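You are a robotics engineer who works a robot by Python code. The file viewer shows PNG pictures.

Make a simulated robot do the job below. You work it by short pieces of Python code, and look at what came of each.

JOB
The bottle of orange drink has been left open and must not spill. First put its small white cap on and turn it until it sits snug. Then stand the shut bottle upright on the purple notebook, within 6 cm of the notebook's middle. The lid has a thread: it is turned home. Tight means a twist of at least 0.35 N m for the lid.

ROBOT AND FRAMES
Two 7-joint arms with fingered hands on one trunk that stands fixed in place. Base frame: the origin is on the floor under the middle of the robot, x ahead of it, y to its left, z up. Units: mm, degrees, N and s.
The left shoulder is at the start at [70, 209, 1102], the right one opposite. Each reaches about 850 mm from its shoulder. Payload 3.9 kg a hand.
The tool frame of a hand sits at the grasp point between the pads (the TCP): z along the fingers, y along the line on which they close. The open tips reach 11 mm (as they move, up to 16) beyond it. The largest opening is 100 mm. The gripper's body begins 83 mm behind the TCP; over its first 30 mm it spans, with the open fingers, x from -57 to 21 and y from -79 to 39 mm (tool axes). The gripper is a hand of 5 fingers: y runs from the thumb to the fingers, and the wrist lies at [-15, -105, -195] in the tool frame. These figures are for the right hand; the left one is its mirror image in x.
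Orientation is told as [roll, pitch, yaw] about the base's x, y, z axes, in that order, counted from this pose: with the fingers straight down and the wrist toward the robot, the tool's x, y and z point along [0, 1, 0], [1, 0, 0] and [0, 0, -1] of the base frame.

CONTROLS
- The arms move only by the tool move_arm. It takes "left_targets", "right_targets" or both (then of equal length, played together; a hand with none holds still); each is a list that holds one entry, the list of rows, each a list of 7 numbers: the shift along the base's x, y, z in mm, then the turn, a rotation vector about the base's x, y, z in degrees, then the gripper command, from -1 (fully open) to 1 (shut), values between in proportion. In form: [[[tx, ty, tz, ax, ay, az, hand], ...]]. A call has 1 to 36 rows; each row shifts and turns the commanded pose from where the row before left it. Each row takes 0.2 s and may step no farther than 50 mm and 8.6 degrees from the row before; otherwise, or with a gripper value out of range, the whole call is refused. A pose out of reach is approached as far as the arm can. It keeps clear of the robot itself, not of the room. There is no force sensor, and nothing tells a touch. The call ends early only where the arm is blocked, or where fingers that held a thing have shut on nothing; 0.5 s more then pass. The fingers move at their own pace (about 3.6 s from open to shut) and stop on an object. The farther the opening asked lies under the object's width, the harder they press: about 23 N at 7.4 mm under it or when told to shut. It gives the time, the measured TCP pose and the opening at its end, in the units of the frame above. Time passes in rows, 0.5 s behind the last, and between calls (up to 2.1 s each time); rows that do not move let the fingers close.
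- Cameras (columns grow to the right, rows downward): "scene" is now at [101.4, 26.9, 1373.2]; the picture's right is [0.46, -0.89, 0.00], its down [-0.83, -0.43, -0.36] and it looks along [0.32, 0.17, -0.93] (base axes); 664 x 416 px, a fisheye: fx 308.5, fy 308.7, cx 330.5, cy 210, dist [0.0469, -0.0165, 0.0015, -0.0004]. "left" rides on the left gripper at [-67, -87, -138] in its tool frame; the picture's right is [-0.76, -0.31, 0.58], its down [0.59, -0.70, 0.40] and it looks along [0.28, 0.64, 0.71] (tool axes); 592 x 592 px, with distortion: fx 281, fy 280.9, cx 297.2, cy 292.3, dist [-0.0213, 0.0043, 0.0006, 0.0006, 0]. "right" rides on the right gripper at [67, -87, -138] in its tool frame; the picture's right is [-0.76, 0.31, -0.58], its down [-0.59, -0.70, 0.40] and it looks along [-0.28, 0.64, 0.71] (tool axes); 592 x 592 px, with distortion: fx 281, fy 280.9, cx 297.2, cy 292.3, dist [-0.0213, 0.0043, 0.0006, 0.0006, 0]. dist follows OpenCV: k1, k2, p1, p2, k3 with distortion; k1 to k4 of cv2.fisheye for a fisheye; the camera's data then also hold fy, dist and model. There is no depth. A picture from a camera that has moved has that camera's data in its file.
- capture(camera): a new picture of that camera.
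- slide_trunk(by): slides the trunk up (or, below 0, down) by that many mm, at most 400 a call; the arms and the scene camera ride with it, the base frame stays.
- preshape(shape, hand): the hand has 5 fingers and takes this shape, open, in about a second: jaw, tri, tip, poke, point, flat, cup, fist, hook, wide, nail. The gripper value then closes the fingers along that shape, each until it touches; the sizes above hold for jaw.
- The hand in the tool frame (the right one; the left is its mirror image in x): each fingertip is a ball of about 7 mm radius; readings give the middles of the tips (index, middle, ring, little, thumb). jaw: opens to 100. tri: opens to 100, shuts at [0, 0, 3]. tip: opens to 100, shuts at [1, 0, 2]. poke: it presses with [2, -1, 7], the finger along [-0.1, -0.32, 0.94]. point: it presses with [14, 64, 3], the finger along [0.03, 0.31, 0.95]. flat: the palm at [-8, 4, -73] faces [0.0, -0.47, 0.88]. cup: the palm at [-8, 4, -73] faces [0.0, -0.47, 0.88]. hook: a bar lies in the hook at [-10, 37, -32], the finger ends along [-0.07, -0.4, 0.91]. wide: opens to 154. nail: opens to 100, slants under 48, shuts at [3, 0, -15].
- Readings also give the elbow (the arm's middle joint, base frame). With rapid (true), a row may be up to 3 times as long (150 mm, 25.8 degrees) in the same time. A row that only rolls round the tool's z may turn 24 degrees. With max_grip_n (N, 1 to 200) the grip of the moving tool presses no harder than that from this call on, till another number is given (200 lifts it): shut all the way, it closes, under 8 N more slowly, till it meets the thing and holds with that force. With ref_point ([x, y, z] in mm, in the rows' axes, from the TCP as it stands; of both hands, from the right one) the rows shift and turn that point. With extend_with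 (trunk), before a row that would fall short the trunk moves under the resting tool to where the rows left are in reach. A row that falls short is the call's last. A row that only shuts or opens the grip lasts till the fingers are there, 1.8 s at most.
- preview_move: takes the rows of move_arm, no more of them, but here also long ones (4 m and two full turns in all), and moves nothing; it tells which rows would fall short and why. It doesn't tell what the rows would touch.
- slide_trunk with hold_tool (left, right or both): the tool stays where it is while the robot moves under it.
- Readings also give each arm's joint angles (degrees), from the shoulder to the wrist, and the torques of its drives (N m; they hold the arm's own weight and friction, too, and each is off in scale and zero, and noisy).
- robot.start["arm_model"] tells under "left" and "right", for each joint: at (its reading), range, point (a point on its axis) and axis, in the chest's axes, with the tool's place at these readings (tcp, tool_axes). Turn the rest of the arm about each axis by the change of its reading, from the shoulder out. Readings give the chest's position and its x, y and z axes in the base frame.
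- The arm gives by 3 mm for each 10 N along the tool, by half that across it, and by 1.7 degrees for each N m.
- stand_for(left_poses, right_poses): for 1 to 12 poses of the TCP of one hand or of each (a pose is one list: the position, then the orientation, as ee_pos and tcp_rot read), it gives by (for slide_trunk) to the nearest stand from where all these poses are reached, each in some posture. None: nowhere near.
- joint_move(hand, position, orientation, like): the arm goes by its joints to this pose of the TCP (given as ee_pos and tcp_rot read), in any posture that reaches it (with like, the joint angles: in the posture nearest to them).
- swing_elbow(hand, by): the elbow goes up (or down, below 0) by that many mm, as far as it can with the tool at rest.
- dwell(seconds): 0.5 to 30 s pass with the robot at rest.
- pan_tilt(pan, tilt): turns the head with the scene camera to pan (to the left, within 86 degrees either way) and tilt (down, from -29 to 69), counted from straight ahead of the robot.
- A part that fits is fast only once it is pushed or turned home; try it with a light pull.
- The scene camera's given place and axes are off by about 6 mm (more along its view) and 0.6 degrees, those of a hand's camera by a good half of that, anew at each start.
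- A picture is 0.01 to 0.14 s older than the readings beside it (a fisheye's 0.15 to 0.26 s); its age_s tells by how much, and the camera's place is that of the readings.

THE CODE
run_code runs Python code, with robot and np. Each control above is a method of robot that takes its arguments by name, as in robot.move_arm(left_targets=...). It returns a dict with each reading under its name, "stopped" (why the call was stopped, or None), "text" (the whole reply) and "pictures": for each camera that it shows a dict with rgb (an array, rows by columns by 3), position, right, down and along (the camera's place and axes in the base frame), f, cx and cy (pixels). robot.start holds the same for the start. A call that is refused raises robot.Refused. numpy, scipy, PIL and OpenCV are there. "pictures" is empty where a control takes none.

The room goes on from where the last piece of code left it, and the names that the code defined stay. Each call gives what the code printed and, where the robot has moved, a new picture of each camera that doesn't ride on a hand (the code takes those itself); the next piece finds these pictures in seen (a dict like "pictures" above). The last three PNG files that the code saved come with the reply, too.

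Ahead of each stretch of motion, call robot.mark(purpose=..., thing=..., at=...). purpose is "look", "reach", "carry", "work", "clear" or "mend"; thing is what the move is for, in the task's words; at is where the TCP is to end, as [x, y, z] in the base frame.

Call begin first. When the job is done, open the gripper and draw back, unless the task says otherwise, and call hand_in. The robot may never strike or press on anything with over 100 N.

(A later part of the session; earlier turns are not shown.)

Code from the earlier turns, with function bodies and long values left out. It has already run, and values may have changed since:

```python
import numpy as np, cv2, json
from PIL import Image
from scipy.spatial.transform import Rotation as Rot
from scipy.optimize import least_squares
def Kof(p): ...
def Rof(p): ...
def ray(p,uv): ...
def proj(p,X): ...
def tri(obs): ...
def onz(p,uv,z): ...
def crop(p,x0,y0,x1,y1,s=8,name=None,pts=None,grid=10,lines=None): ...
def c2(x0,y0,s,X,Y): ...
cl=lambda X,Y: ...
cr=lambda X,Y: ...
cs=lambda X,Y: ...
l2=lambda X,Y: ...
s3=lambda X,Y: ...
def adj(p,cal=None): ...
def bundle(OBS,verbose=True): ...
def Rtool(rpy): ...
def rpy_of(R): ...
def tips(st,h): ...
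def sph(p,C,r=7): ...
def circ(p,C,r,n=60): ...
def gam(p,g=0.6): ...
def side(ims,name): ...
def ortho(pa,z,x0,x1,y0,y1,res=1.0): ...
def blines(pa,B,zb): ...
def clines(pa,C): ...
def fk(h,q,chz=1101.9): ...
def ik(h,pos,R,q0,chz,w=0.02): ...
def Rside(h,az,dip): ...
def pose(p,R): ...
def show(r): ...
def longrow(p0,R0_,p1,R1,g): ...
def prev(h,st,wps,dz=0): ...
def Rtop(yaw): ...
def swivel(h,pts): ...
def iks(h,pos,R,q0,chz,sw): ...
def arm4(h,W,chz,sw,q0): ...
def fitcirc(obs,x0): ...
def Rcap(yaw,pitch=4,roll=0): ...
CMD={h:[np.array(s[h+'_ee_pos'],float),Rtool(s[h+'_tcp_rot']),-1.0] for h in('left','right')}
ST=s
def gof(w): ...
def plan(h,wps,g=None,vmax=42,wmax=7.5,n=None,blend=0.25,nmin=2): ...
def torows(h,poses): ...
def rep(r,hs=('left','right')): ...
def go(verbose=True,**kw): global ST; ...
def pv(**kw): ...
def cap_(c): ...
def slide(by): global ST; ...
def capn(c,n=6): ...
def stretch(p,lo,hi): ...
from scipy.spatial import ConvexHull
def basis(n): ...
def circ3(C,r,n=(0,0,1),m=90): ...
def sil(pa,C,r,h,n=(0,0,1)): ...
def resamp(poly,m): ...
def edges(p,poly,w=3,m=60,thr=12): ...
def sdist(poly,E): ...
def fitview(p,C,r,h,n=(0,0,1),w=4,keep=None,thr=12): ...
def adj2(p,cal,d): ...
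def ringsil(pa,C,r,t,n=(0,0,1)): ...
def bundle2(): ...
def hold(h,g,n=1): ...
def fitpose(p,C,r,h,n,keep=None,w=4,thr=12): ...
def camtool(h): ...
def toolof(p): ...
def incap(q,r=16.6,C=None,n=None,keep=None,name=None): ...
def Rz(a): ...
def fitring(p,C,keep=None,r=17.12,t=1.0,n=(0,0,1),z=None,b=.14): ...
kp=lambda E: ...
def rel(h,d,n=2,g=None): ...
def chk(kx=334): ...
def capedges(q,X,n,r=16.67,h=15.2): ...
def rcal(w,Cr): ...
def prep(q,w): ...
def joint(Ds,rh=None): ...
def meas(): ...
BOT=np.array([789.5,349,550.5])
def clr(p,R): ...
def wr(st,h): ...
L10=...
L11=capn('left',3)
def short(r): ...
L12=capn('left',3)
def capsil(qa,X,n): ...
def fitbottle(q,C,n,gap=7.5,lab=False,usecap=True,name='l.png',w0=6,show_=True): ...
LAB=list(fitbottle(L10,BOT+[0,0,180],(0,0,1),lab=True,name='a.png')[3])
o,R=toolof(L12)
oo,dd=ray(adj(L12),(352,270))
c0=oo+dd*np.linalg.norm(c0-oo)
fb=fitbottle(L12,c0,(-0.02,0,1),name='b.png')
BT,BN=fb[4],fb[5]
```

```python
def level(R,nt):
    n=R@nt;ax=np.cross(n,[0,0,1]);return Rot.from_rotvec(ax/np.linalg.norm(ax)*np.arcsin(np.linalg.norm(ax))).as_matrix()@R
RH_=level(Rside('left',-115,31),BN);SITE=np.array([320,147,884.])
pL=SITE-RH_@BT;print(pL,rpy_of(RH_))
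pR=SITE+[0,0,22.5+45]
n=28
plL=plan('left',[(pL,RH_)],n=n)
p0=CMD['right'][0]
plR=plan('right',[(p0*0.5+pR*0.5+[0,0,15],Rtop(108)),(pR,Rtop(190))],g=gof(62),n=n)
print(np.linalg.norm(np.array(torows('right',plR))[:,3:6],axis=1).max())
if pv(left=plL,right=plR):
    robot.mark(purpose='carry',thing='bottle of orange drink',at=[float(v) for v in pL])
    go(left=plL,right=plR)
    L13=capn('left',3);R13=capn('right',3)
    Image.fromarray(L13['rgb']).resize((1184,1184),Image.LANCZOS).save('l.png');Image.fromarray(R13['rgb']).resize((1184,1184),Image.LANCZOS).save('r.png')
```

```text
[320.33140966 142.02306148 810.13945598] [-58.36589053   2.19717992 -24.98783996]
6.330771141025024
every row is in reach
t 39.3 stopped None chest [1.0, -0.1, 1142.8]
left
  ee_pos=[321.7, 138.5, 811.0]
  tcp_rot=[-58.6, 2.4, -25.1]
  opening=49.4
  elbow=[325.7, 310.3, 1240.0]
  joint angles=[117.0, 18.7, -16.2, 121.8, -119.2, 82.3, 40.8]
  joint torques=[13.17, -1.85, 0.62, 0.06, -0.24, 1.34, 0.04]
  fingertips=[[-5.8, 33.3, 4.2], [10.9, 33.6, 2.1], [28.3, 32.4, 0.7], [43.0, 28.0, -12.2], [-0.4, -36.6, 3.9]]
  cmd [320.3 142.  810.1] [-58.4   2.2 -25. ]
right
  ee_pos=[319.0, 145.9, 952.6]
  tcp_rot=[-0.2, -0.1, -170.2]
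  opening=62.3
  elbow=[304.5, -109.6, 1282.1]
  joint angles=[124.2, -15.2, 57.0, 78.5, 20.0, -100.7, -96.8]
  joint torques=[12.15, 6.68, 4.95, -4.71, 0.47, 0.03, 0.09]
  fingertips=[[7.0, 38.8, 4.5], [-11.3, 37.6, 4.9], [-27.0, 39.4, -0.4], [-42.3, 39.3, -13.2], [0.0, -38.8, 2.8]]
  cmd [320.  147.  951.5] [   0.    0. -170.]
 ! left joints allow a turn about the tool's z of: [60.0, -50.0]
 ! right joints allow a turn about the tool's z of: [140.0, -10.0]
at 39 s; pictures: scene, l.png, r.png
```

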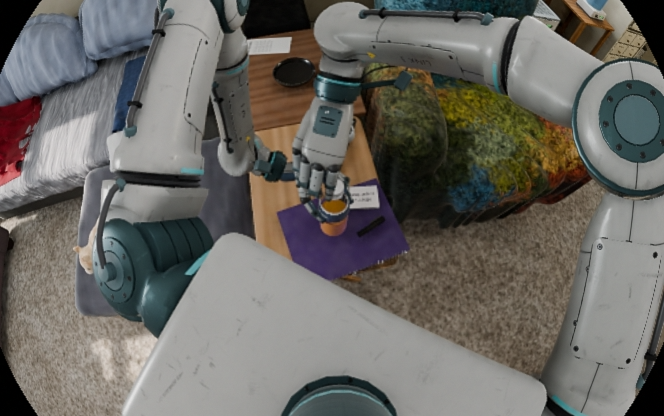

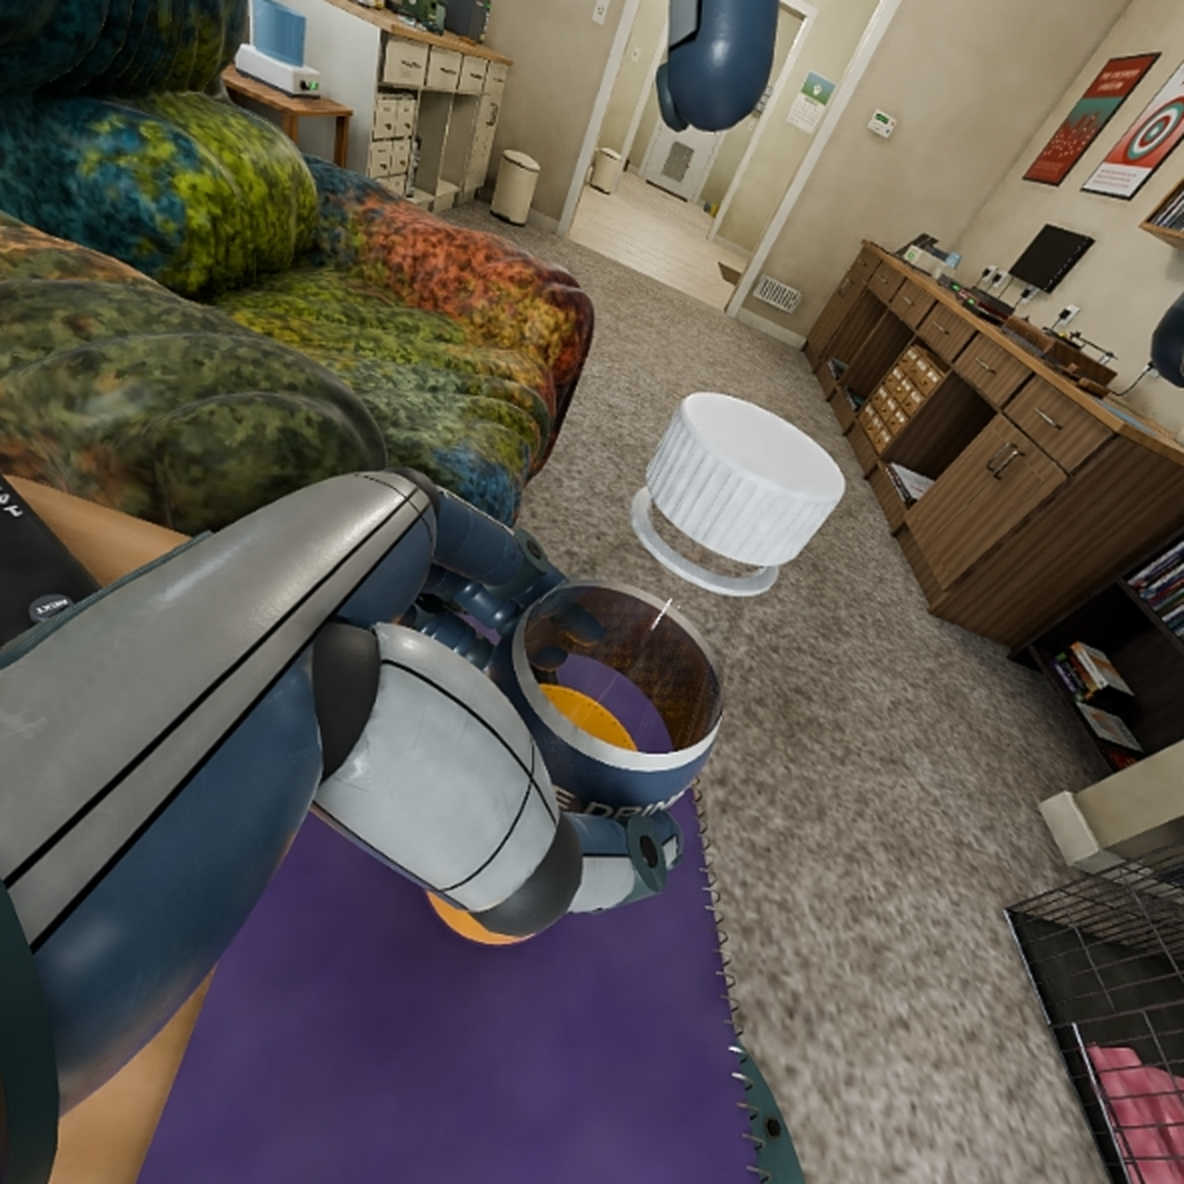

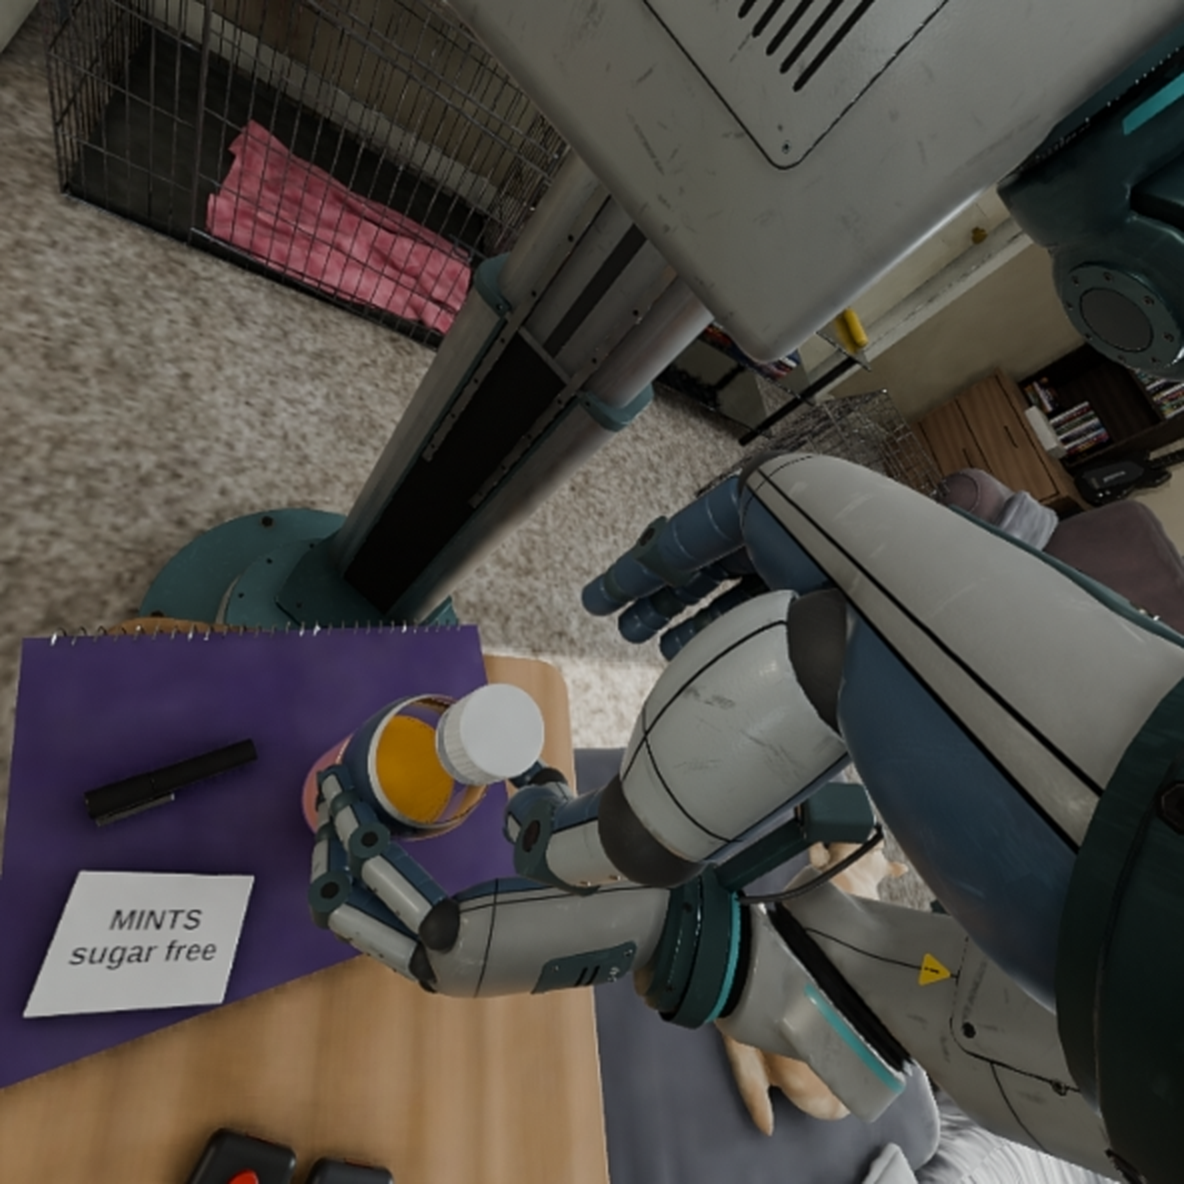

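```python
def fb_(q,gap=7.5,**k):
    o,R=toolof(q);return fitbottle(q,o+R@BT,R@BN,gap,**k)
fb=fb_(L13,name='a.png');topL=fb[0]+fb[1]*(fb[2]+15)
Ra13=adj(R13)
X,n,E,e=fitpose(R13,topL,16.85,.01,(0,0,1),w=6);o,R=toolof(R13)
print('left cam',topL.round(1),'right cam',X.round(1),n.round(3),e,'tool',o.round(1),'rel',(X-o).round(1))
print('tri',tri([(adj(L13),proj(adj(L13),topL)[0]),(Ra13,proj(Ra13,X)[0])]))
print('left tool',toolof(L13)[0].round(1))
crop(gam(R13,.8),140,260,380,460,5,'b.png',grid=20,pts=E,lines=[sph(Ra13,c) for c in tips(ST,'right')]+[sph(Ra13,c) for c in tips(ST,'left')]+[sil(Ra13,X,17,15,n)])
ax=np.array([320,146,905.])
show(prev('right',ST,[(ax,Rtop(y)) for y in range(190,-111,-20)]))
```

```text
ring [321.9 144.3 884.2] axis [0.009 0.003 1.   ] gap 7.49 lab [-45.89  28.72] res 0.12 | in tool [-60.7  -4.9 -42.5] [-0.85  -0.033 -0.525]
left cam [322.1 144.4 906.7] right cam [321.5 144.8 902.3] [-0.002 -0.022  1.   ] 0.11092349172795757 tool [318.1 145.9 951.9] rel [  3.5  -1.  -49.6]
tri (array([322.9, 143.7, 906.1]), [array([-1.5, -0.3]), array([ 0.2, -0.8])])
left tool [321.6 139.2 810.1]
right hand would fall short: row 12, 13, 14, 15, 16 (row 12: the arm would meet the robot's body; short by 1.0 mm and 8.0 degrees; the last pose is in reach with the trunk moved by 50.0 mm; with extend_with the robot looks for a place from which the rows are in reach)
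right fingertips at the last pose, as now bent (base frame): [[314.0, 110.0, 901.0], [298.0, 115.0, 901.0], [282.0, 120.0, 905.0], [268.0, 125.0, 919.0], [334.0, 184.0, 902.0]]
at 39 s; pictures: scene, a.png, b.png
```

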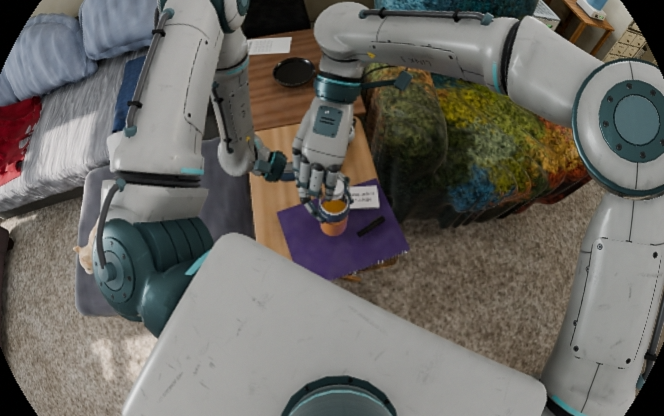

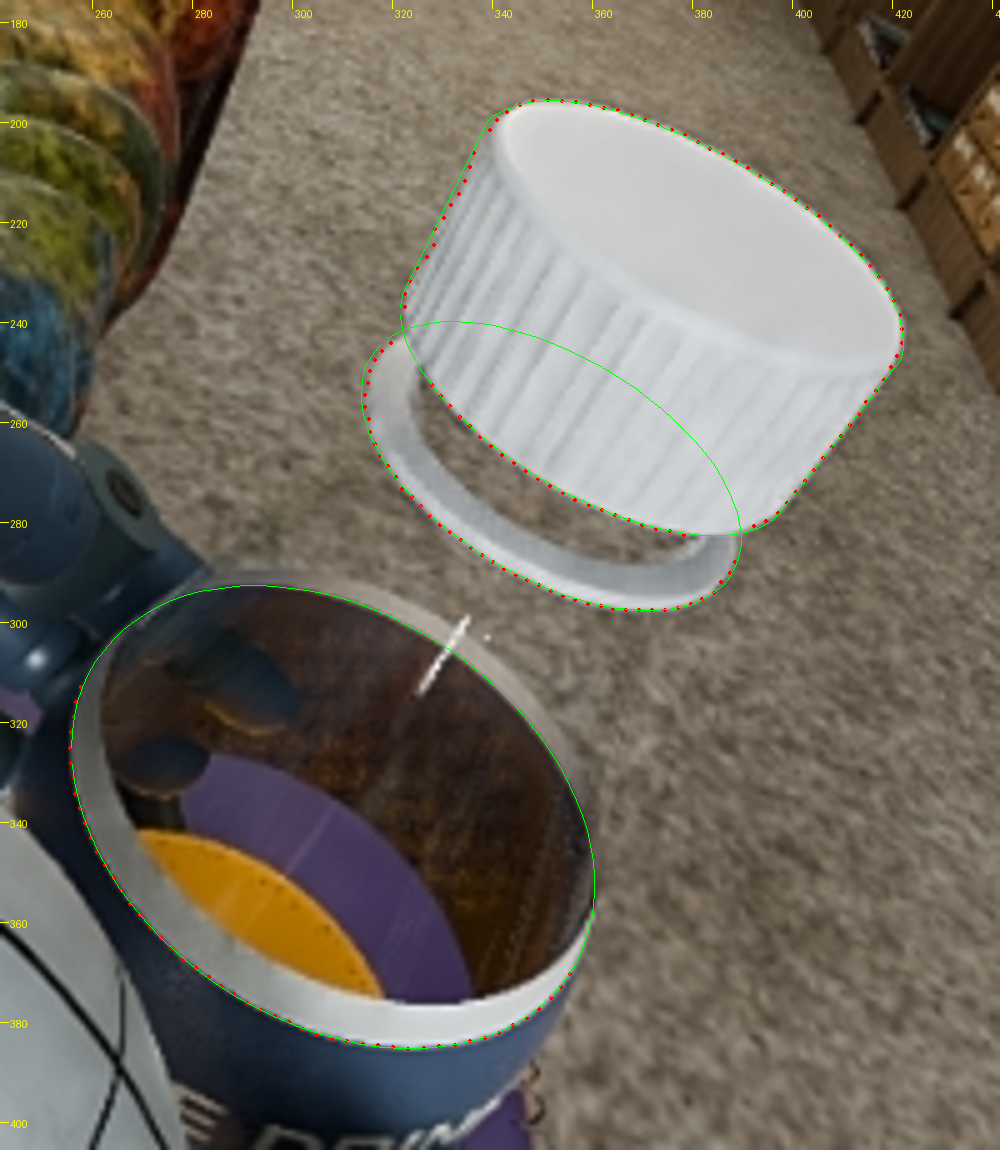

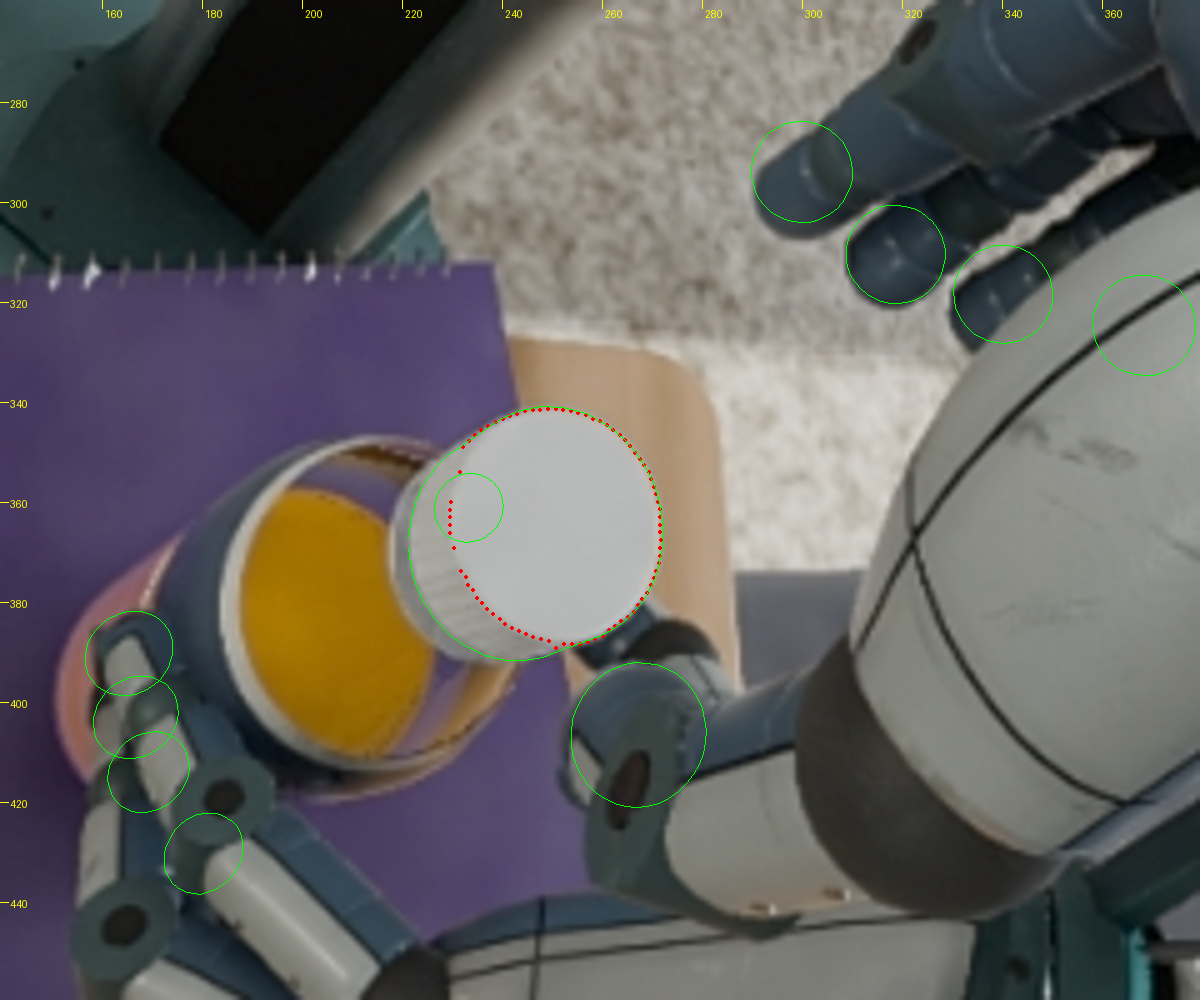

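```python
AX=np.array([323.2,144.6,905.6]);OFF=np.array([-2.3,-2.3,-3.3])
def rp(yaw,dz=0): R=Rtop(yaw);return AX+[0,0,dz]-R@OFF,R
robot.mark(purpose='reach',thing='small white cap',at=[float(v) for v in rp(190)[0]])
go(right=plan('right',[rp(190)],vmax=16,g=gof(54)))
def look2(gap=7.5,usecap=False):
    q=capn('left',2);w=capn('right',2)
    fb=fb_(q,gap,usecap=usecap,show_=False);top=fb[0]+fb[1]*(fb[2]+15);wa=adj(w)
    X,n,E,e=fitpose(w,top,16.7,.01,(0,0,1),w=5);o,R=toolof(w)
    print('top by left',top.round(1),'by right',X.round(1),n.round(3),round(e,2),'in right tool',(R.T@(X-o)).round(1),'tool',o.round(1),'left tool',toolof(q)[0].round(1))
    side([crop(q,220,100,520,440,3,grid=50,lines=[capsil(adj(q),top,fb[1])]),crop(gam(w,.75),200,270,360,460,5,grid=50,pts=E)],'a.png')
    return q,w,fb
L14,R14,fb=look2()
```

```text
t 40.8 stopped None chest [0.7, -0.9, 1140.9]
right
  ee_pos=[321.1, 142.8, 904.0]
  tcp_rot=[-0.2, -0.2, -170.3]
  opening=54.3
  elbow=[320.1, -110.1, 1246.8]
  joint angles=[116.9, -15.3, 55.8, 78.2, 12.1, -95.8, -98.5]
  joint torques=[13.81, 5.25, 5.56, -4.06, 0.51, 0.0, 0.05]
  fingertips=[[5.8, 34.5, 4.0], [-10.4, 34.2, 4.0], [-26.8, 34.6, 0.9], [-42.0, 36.4, -12.7], [-0.3, -36.1, 3.1]]
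  cmd [321.3 141.9 902.3] [   0.    0. -170.]
 ! right joints allow a turn about the tool's z of: [150.0, -20.0]
ring [322.6 142.5 882.8] axis [ 0.016 -0.02   1.   ] gap 7.45 lab [-45.89  28.72] res 0.11 | in tool [-60.1  -3.7 -40.6] [-0.86  -0.017 -0.51 ]
top by left [323.  142.1 905.3] by right [322.8 144.4 904.9] [ 0.037 -0.1    0.994] 0.2 in right tool [-1.4 -2.6 -2. ] tool [320.5 142.6 903. ] left tool [321.8 139.  810.3]
at 41 s; pictures: scene, a.png
```

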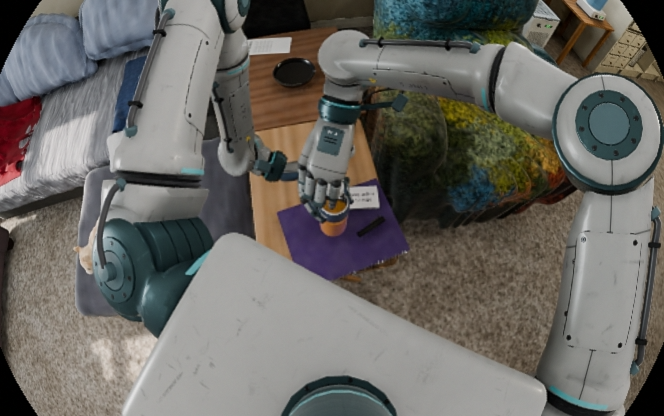

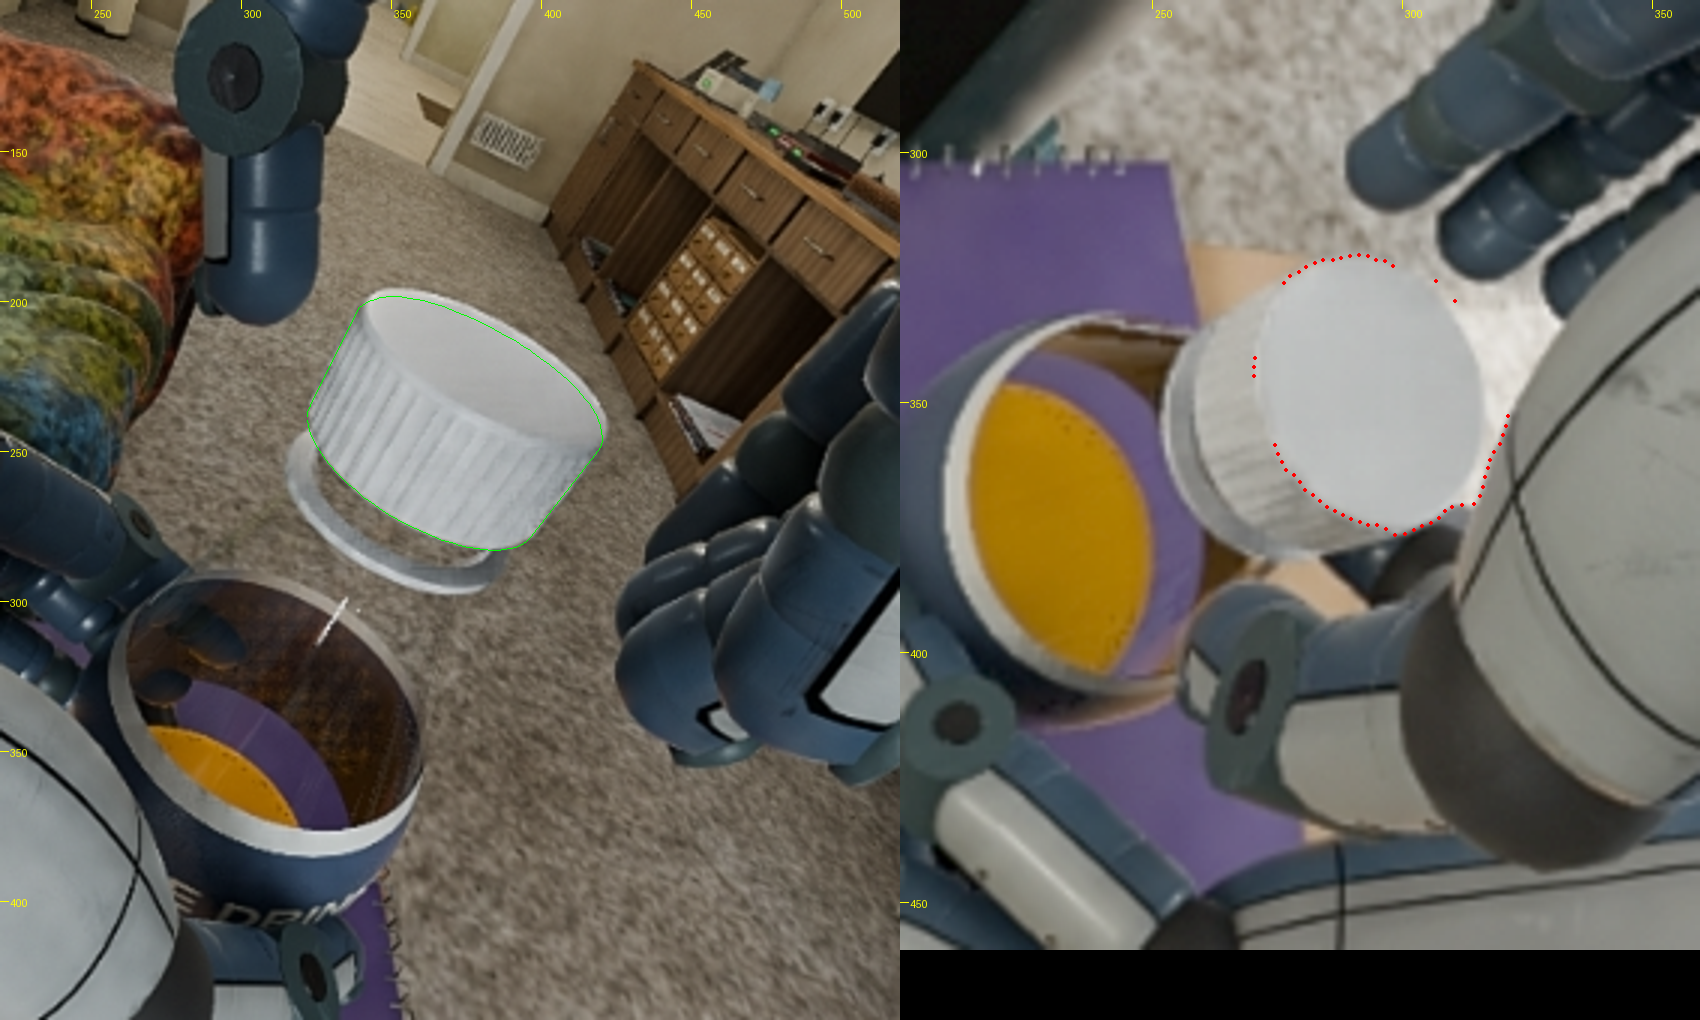

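```python
fb=fb_(L14,show_=False);top=fb[0]+fb[1]*(fb[2]+15);qa=adj(L14)
T=tips(ST,'right');print(top,(T-top).round(1))
crop(gam(L14,.7),240,100,592,420,3,'a.png',grid=50,lines=[sph(qa,c,r) for c,r in zip(T,(7,7,7,7,8))]+[capsil(qa,top,fb[1])])
```

```text
ring [322.1 144.1 884.4] axis [0.009 0.003 1.   ] gap 7.48 lab [-45.89  28.72] res 0.12 | in tool [-60.7  -4.9 -42.5] [-0.85  -0.033 -0.525]
[322.31304417 144.2184818  906.8503866 ] [[-34.3 -12.9  -6.8]
 [-36.7   3.1  -6.7]
 [-39.8  19.2  -3.5]
 [-44.1  33.8  10.1]
 [ 34.3   5.   -6.1]]
at 41 s; pictures: a.png
```

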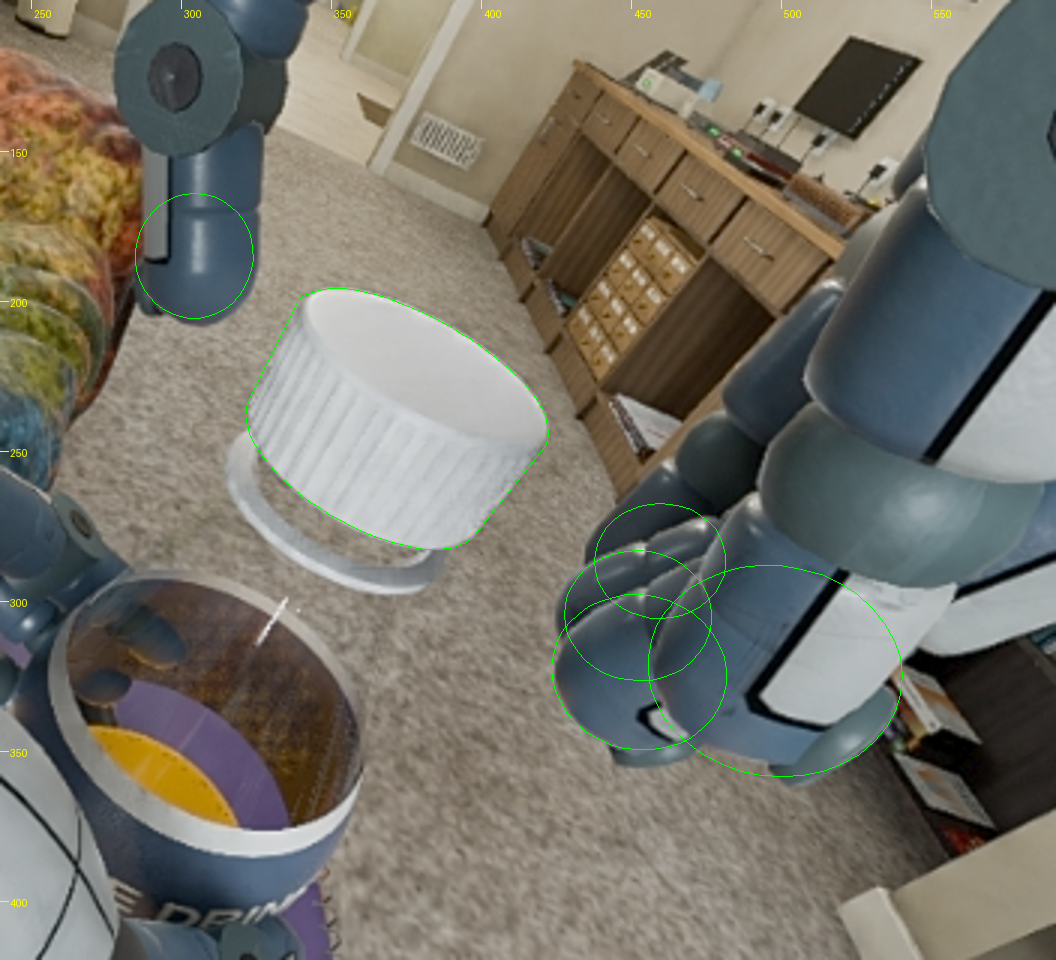

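```python
robot.mark(purpose='work',thing='small white cap',at=[float(v) for v in rp(-14,-2)[0]])
def twist(r):
    o={}
    for h in('left','right'):
        _,_,pts,axs=fk(h,r[h+'_joint angles'],r['chest position'][2]);o[h]=np.linalg.solve(axs[4:],np.array(r[h+'_joint torques'][4:])).round(2)
    print('wrist moment',o,'left torques',r['left_joint torques'],'left',r['left_ee_pos'],r['left_tcp_rot'],r['left_opening']);return o
twist(ST)
go(right=hold('right',gof(14),2));twist(ST)
def look3(gap,name='a.png'):
    global BT,BN
    q=capn('left',2);w=capn('right',2)
    fb=fb_(q,gap,show_=False);top=fb[0]+fb[1]*(fb[2]+15);o,R=toolof(w)
    print('top',top.round(1),'in right tool',(R.T@(top-o)).round(1));BT,BN=fb[4],fb[5]
    side([crop(q,220,120,500,450,3,grid=50,lines=[capsil(adj(q),top,fb[1]),ringsil(adj(q),fb[0],17.1,1,fb[1])]),crop(gam(w,.75),200,270,360,460,5,grid=50)],name)
    return q,w,fb
L15,R15,fb=look3(7.5)
```

```text
wrist moment {'left': array([-1.77, -0.36, -0.05]), 'right': array([-0.08,  0.59, -0.07])} left torques [13.99, -2.37, -0.21, 0.62, -0.28, 1.34, 0.09] left [321.9, 138.2, 811.1] [-58.6, 2.4, -25.1] 49.4
t 42.4 stopped None chest [0.5, -0.9, 1141.0]
right
  ee_pos=[321.4, 142.6, 904.1]
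  tcp_rot=[-0.2, -0.3, -170.2]
  opening=22.1
  elbow=[319.4, -109.8, 1247.2]
  joint angles=[116.9, -15.3, 55.8, 78.1, 12.1, -95.9, -98.5]
  joint torques=[13.29, 4.45, 5.36, -4.0, 0.49, 0.01, 0.12]
  fingertips=[[5.7, 18.1, 4.8], [-12.7, 17.4, 4.1], [-27.5, 12.3, -0.5], [-43.3, 14.5, -11.0], [0.8, -23.4, 3.5]]
  cmd [321.3 141.9 902.3] [   0.    0. -170.]
 ! right joints allow a turn about the tool's z of: [150.0, -20.0]
wrist moment {'left': array([-1.56, -0.35,  0.04]), 'right': array([-0.15,  0.56, -0.11])} left torques [13.16, -1.54, 0.32, 0.57, -0.16, 1.23, 0.09] left [321.8, 138.3, 811.3] [-58.6, 2.2, -25.1] 49.1
ring [322.2 144.5 884.7] axis [0.007 0.008 1.   ] gap 7.42 lab [-45.89  28.72] res 0.11 | in tool [-60.7  -4.7 -42.8] [-0.848 -0.036 -0.528]
top [322.4 144.7 907.2] in right tool [-1.8 -2.  -4. ]
at 42 s; pictures: scene, a.png
```

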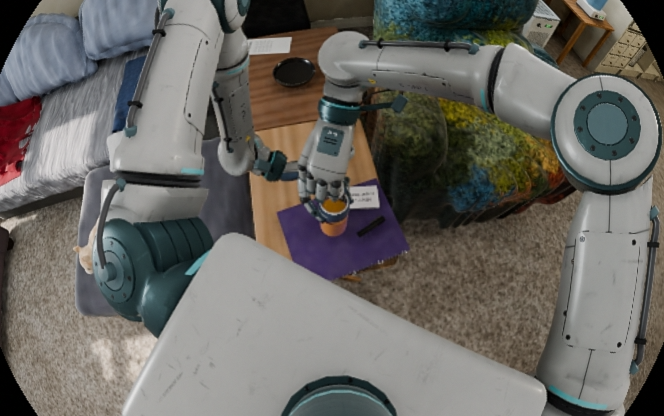

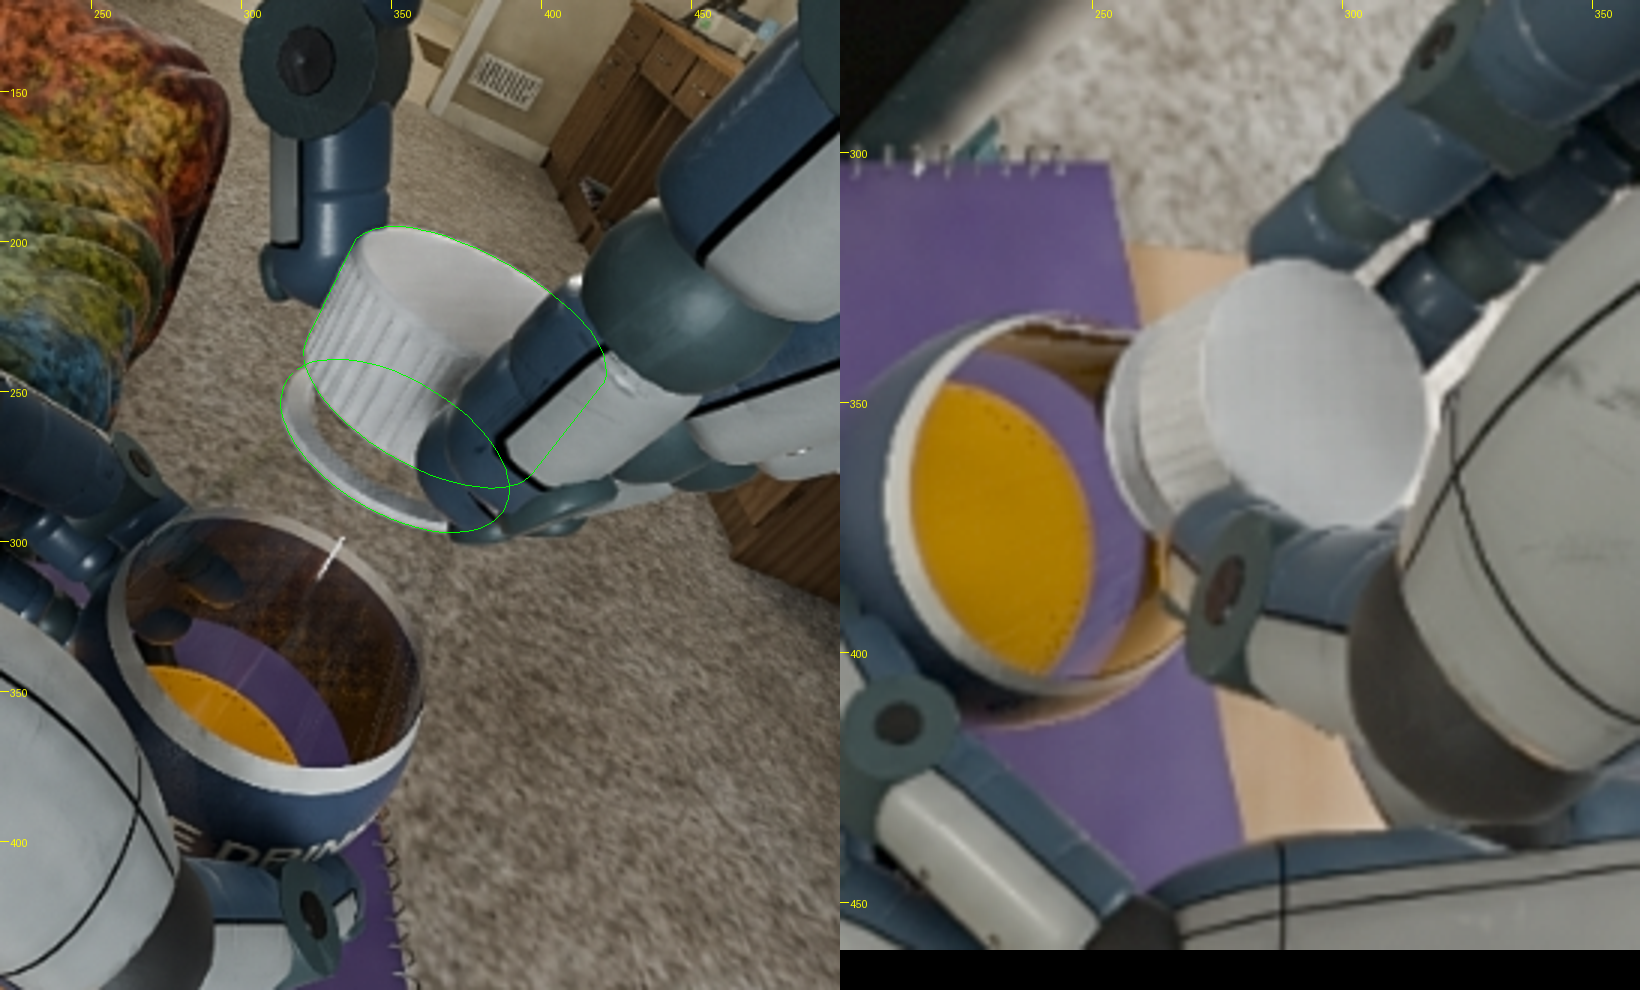

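```python
def stroke(y0,y1,dz0,dz1,g,step=8.3):
    n=int(np.ceil(abs(y1-y0)/step+1));w=np.minimum(1,np.minimum(np.arange(1,n+1),np.arange(n,0,-1))/2.);u=np.cumsum(w)/w.sum()
    return [(*rp(y0+(y1-y0)*t,dz0+(dz1-dz0)*t),g) for t in u]
pl=stroke(190,90,-0.7,-1.6,gof(14))
if pv(right=pl):
    go(right=pl);twist(ST);L16,R16,fb=look3(6.8)
```

```text
every row is in reach
t 45.8 stopped None chest [0.5, -0.9, 1141.0]
right
  ee_pos=[321.0, 145.0, 901.8]
  tcp_rot=[0.0, 0.2, 90.0]
  opening=22.3
  elbow=[273.4, -178.1, 1344.3]
  joint angles=[138.9, -1.3, 47.1, 119.6, 18.2, -7.9, -70.0]
  joint torques=[10.3, 4.84, 4.4, -3.84, 0.11, 0.02, 0.11]
  fingertips=[[4.8, 18.3, 4.0], [-10.8, 17.2, 4.8], [-27.5, 12.3, -0.5], [-43.3, 14.5, -11.0], [-0.5, -23.1, 3.2]]
  cmd [320.9 146.9 900.7] [ 0.  0. 90.]
 ! right joints allow a turn about the tool's z of: [40.0, -120.0]
wrist moment {'left': array([-1.69, -0.35,  0.31]), 'right': array([-0.01,  0.1 , -0.06])} left torques [14.4, -1.44, 0.38, 0.03, 0.09, 1.5, 0.24] left [321.5, 138.3, 811.2] [-58.6, 2.1, -25.2] 49.0
ring [321.8 142.3 882.2] axis [ 0.008 -0.035  0.999] gap 8.27 lab [-45.89  28.72] res 0.2 | in tool [-59.5  -3.  -39.4] [-0.868 -0.015 -0.497]
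top [321.9 141.5 905.4] in right tool [-0.7 -3.9 -3.5]
at 46 s; pictures: scene, a.png
```

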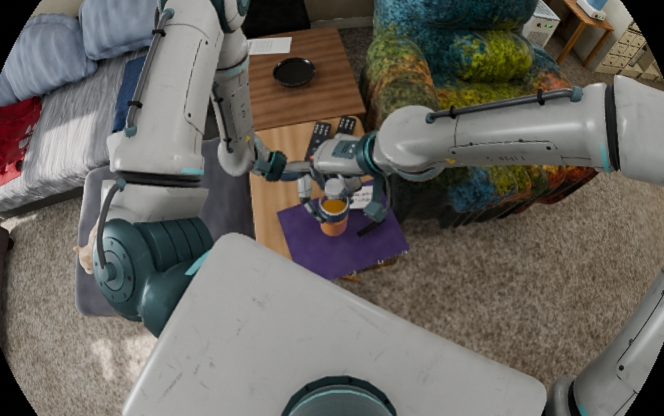

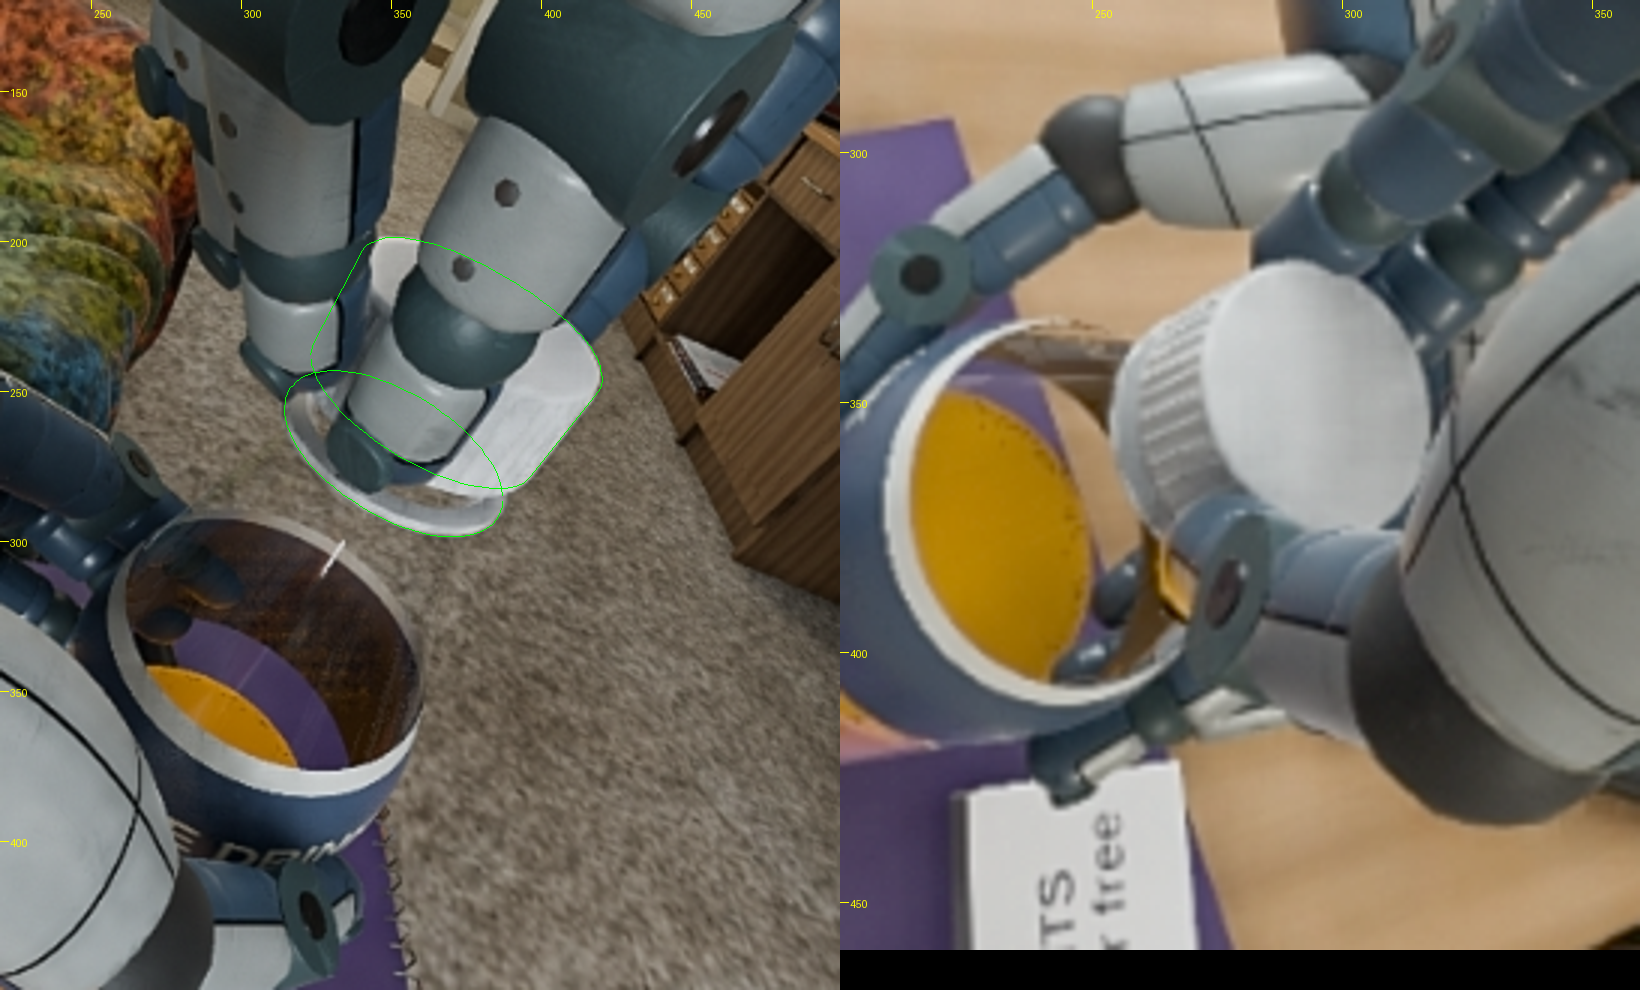

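```python
BT,BN=np.array([-60.7,-4.8,-42.6]),np.array([-0.85,-0.033,-0.525])
def look3(gap,name='a.png'):
    q=capn('left',2);w=capn('right',2)
    fb=fb_(q,gap,show_=False);top=fb[0]+fb[1]*(fb[2]+15);o,R=toolof(w)
    print('top',top.round(1),'in right tool',(R.T@(top-o)).round(1))
    side([crop(q,220,120,500,450,3,grid=50,pts=np.r_[capsil(adj(q),top,fb[1])[::3],ringsil(adj(q),fb[0],17.1,1,fb[1])[::3]]),crop(gam(w,.75),200,270,360,460,5,grid=50)],name)
    return q,w,fb
for ye in (-20,-10,0,10):
    pl=stroke(90,ye,-1.6,-2.5,gof(14))
    if pv(right=pl):
        go(right=pl);twist(ST);L17,R17,fb=look3(6);break
```

```text
every row is in reach
t 49.9 stopped None chest [0.9, 1.3, 1140.8]
right
  ee_pos=[327.3, 146.5, 900.1]
  tcp_rot=[0.2, 0.1, -20.1]
  opening=23.0
  elbow=[285.5, -95.9, 1300.4]
  joint angles=[128.2, -17.5, 68.5, 110.1, 64.6, 92.5, -65.3]
  joint torques=[9.9, 6.4, 4.69, -3.45, -0.61, 0.25, 0.15]
  fingertips=[[7.6, 16.9, 4.8], [-11.0, 16.6, 2.9], [-27.5, 12.3, -0.5], [-43.3, 14.5, -11.0], [-0.5, -23.1, 3.2]]
  cmd [326.1 146.  899.8] [  0.   0. -20.]
 ! right joints allow a turn about the tool's z of: [0.0, -100.0]
wrist moment {'left': array([-1.67, -0.31,  0.01]), 'right': array([-0.08, -0.88, -0.02])} left torques [13.06, -1.24, 0.37, 0.16, -0.21, 1.3, 0.14] left [321.8, 138.5, 811.4] [-58.8, 2.1, -25.1] 48.9
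ring [322.9 146.7 884.2] axis [0.017 0.027 0.999] gap 5.14 lab [-45.89  28.72] res 0.12 | in tool [-59.4  -4.5 -44.1] [-0.837 -0.033 -0.547]
top [323.2 147.2 904.3] in right tool [ 0.4 -3.7 -3.7]
at 50 s; pictures: scene, a.png
```

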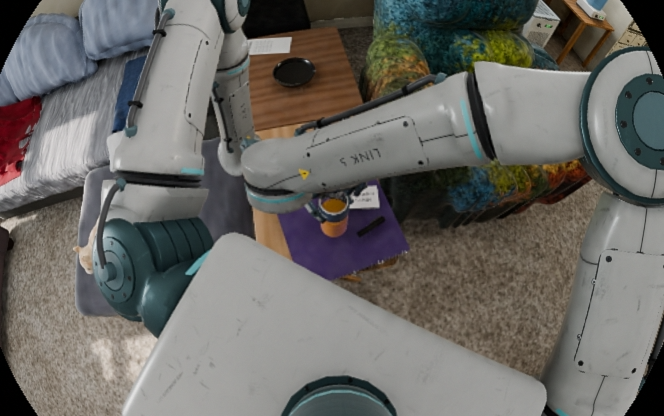

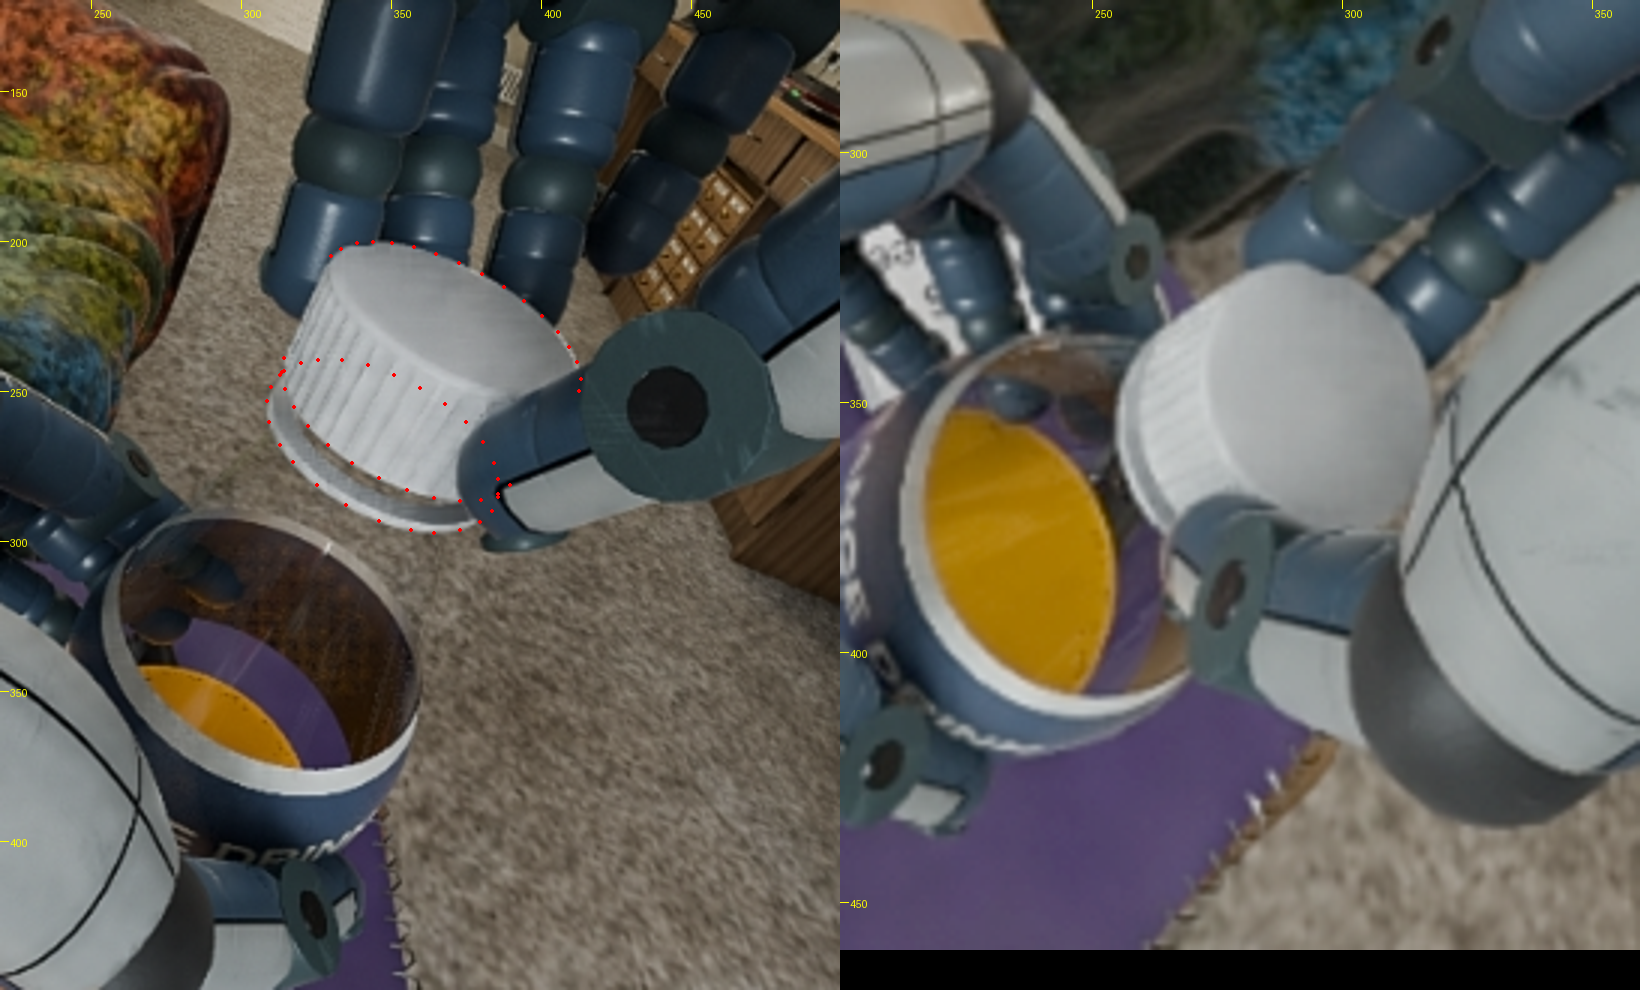

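```python
robot.mark(purpose='work',thing='small white cap',at=[float(v) for v in rp(175,-2.4)[0]])
g=gof(54)
pc=AX+[0,0.5,-2.4+OFF[2]]
ys=list(np.linspace(-12,167,12))
pl=hold('right',g,1)+[(pc,Rtop(y),g) for y in ys]+[(*rp(175,-2.4),g)]
if pv(right=pl):
    go(right=pl);twist(ST);L18,R18,fb=look3(5.1)
```

```text
right hand would fall short: row 9, 10, 11, 12, 13, 14 (row 9: joint 7 at its end (1 is at the shoulder); short by 0.0 mm and 13.0 degrees; another posture of the arm reaches the last pose; with extend_with the robot looks for a place from which the rows are in reach)
at 50 s; pictures: scene
```

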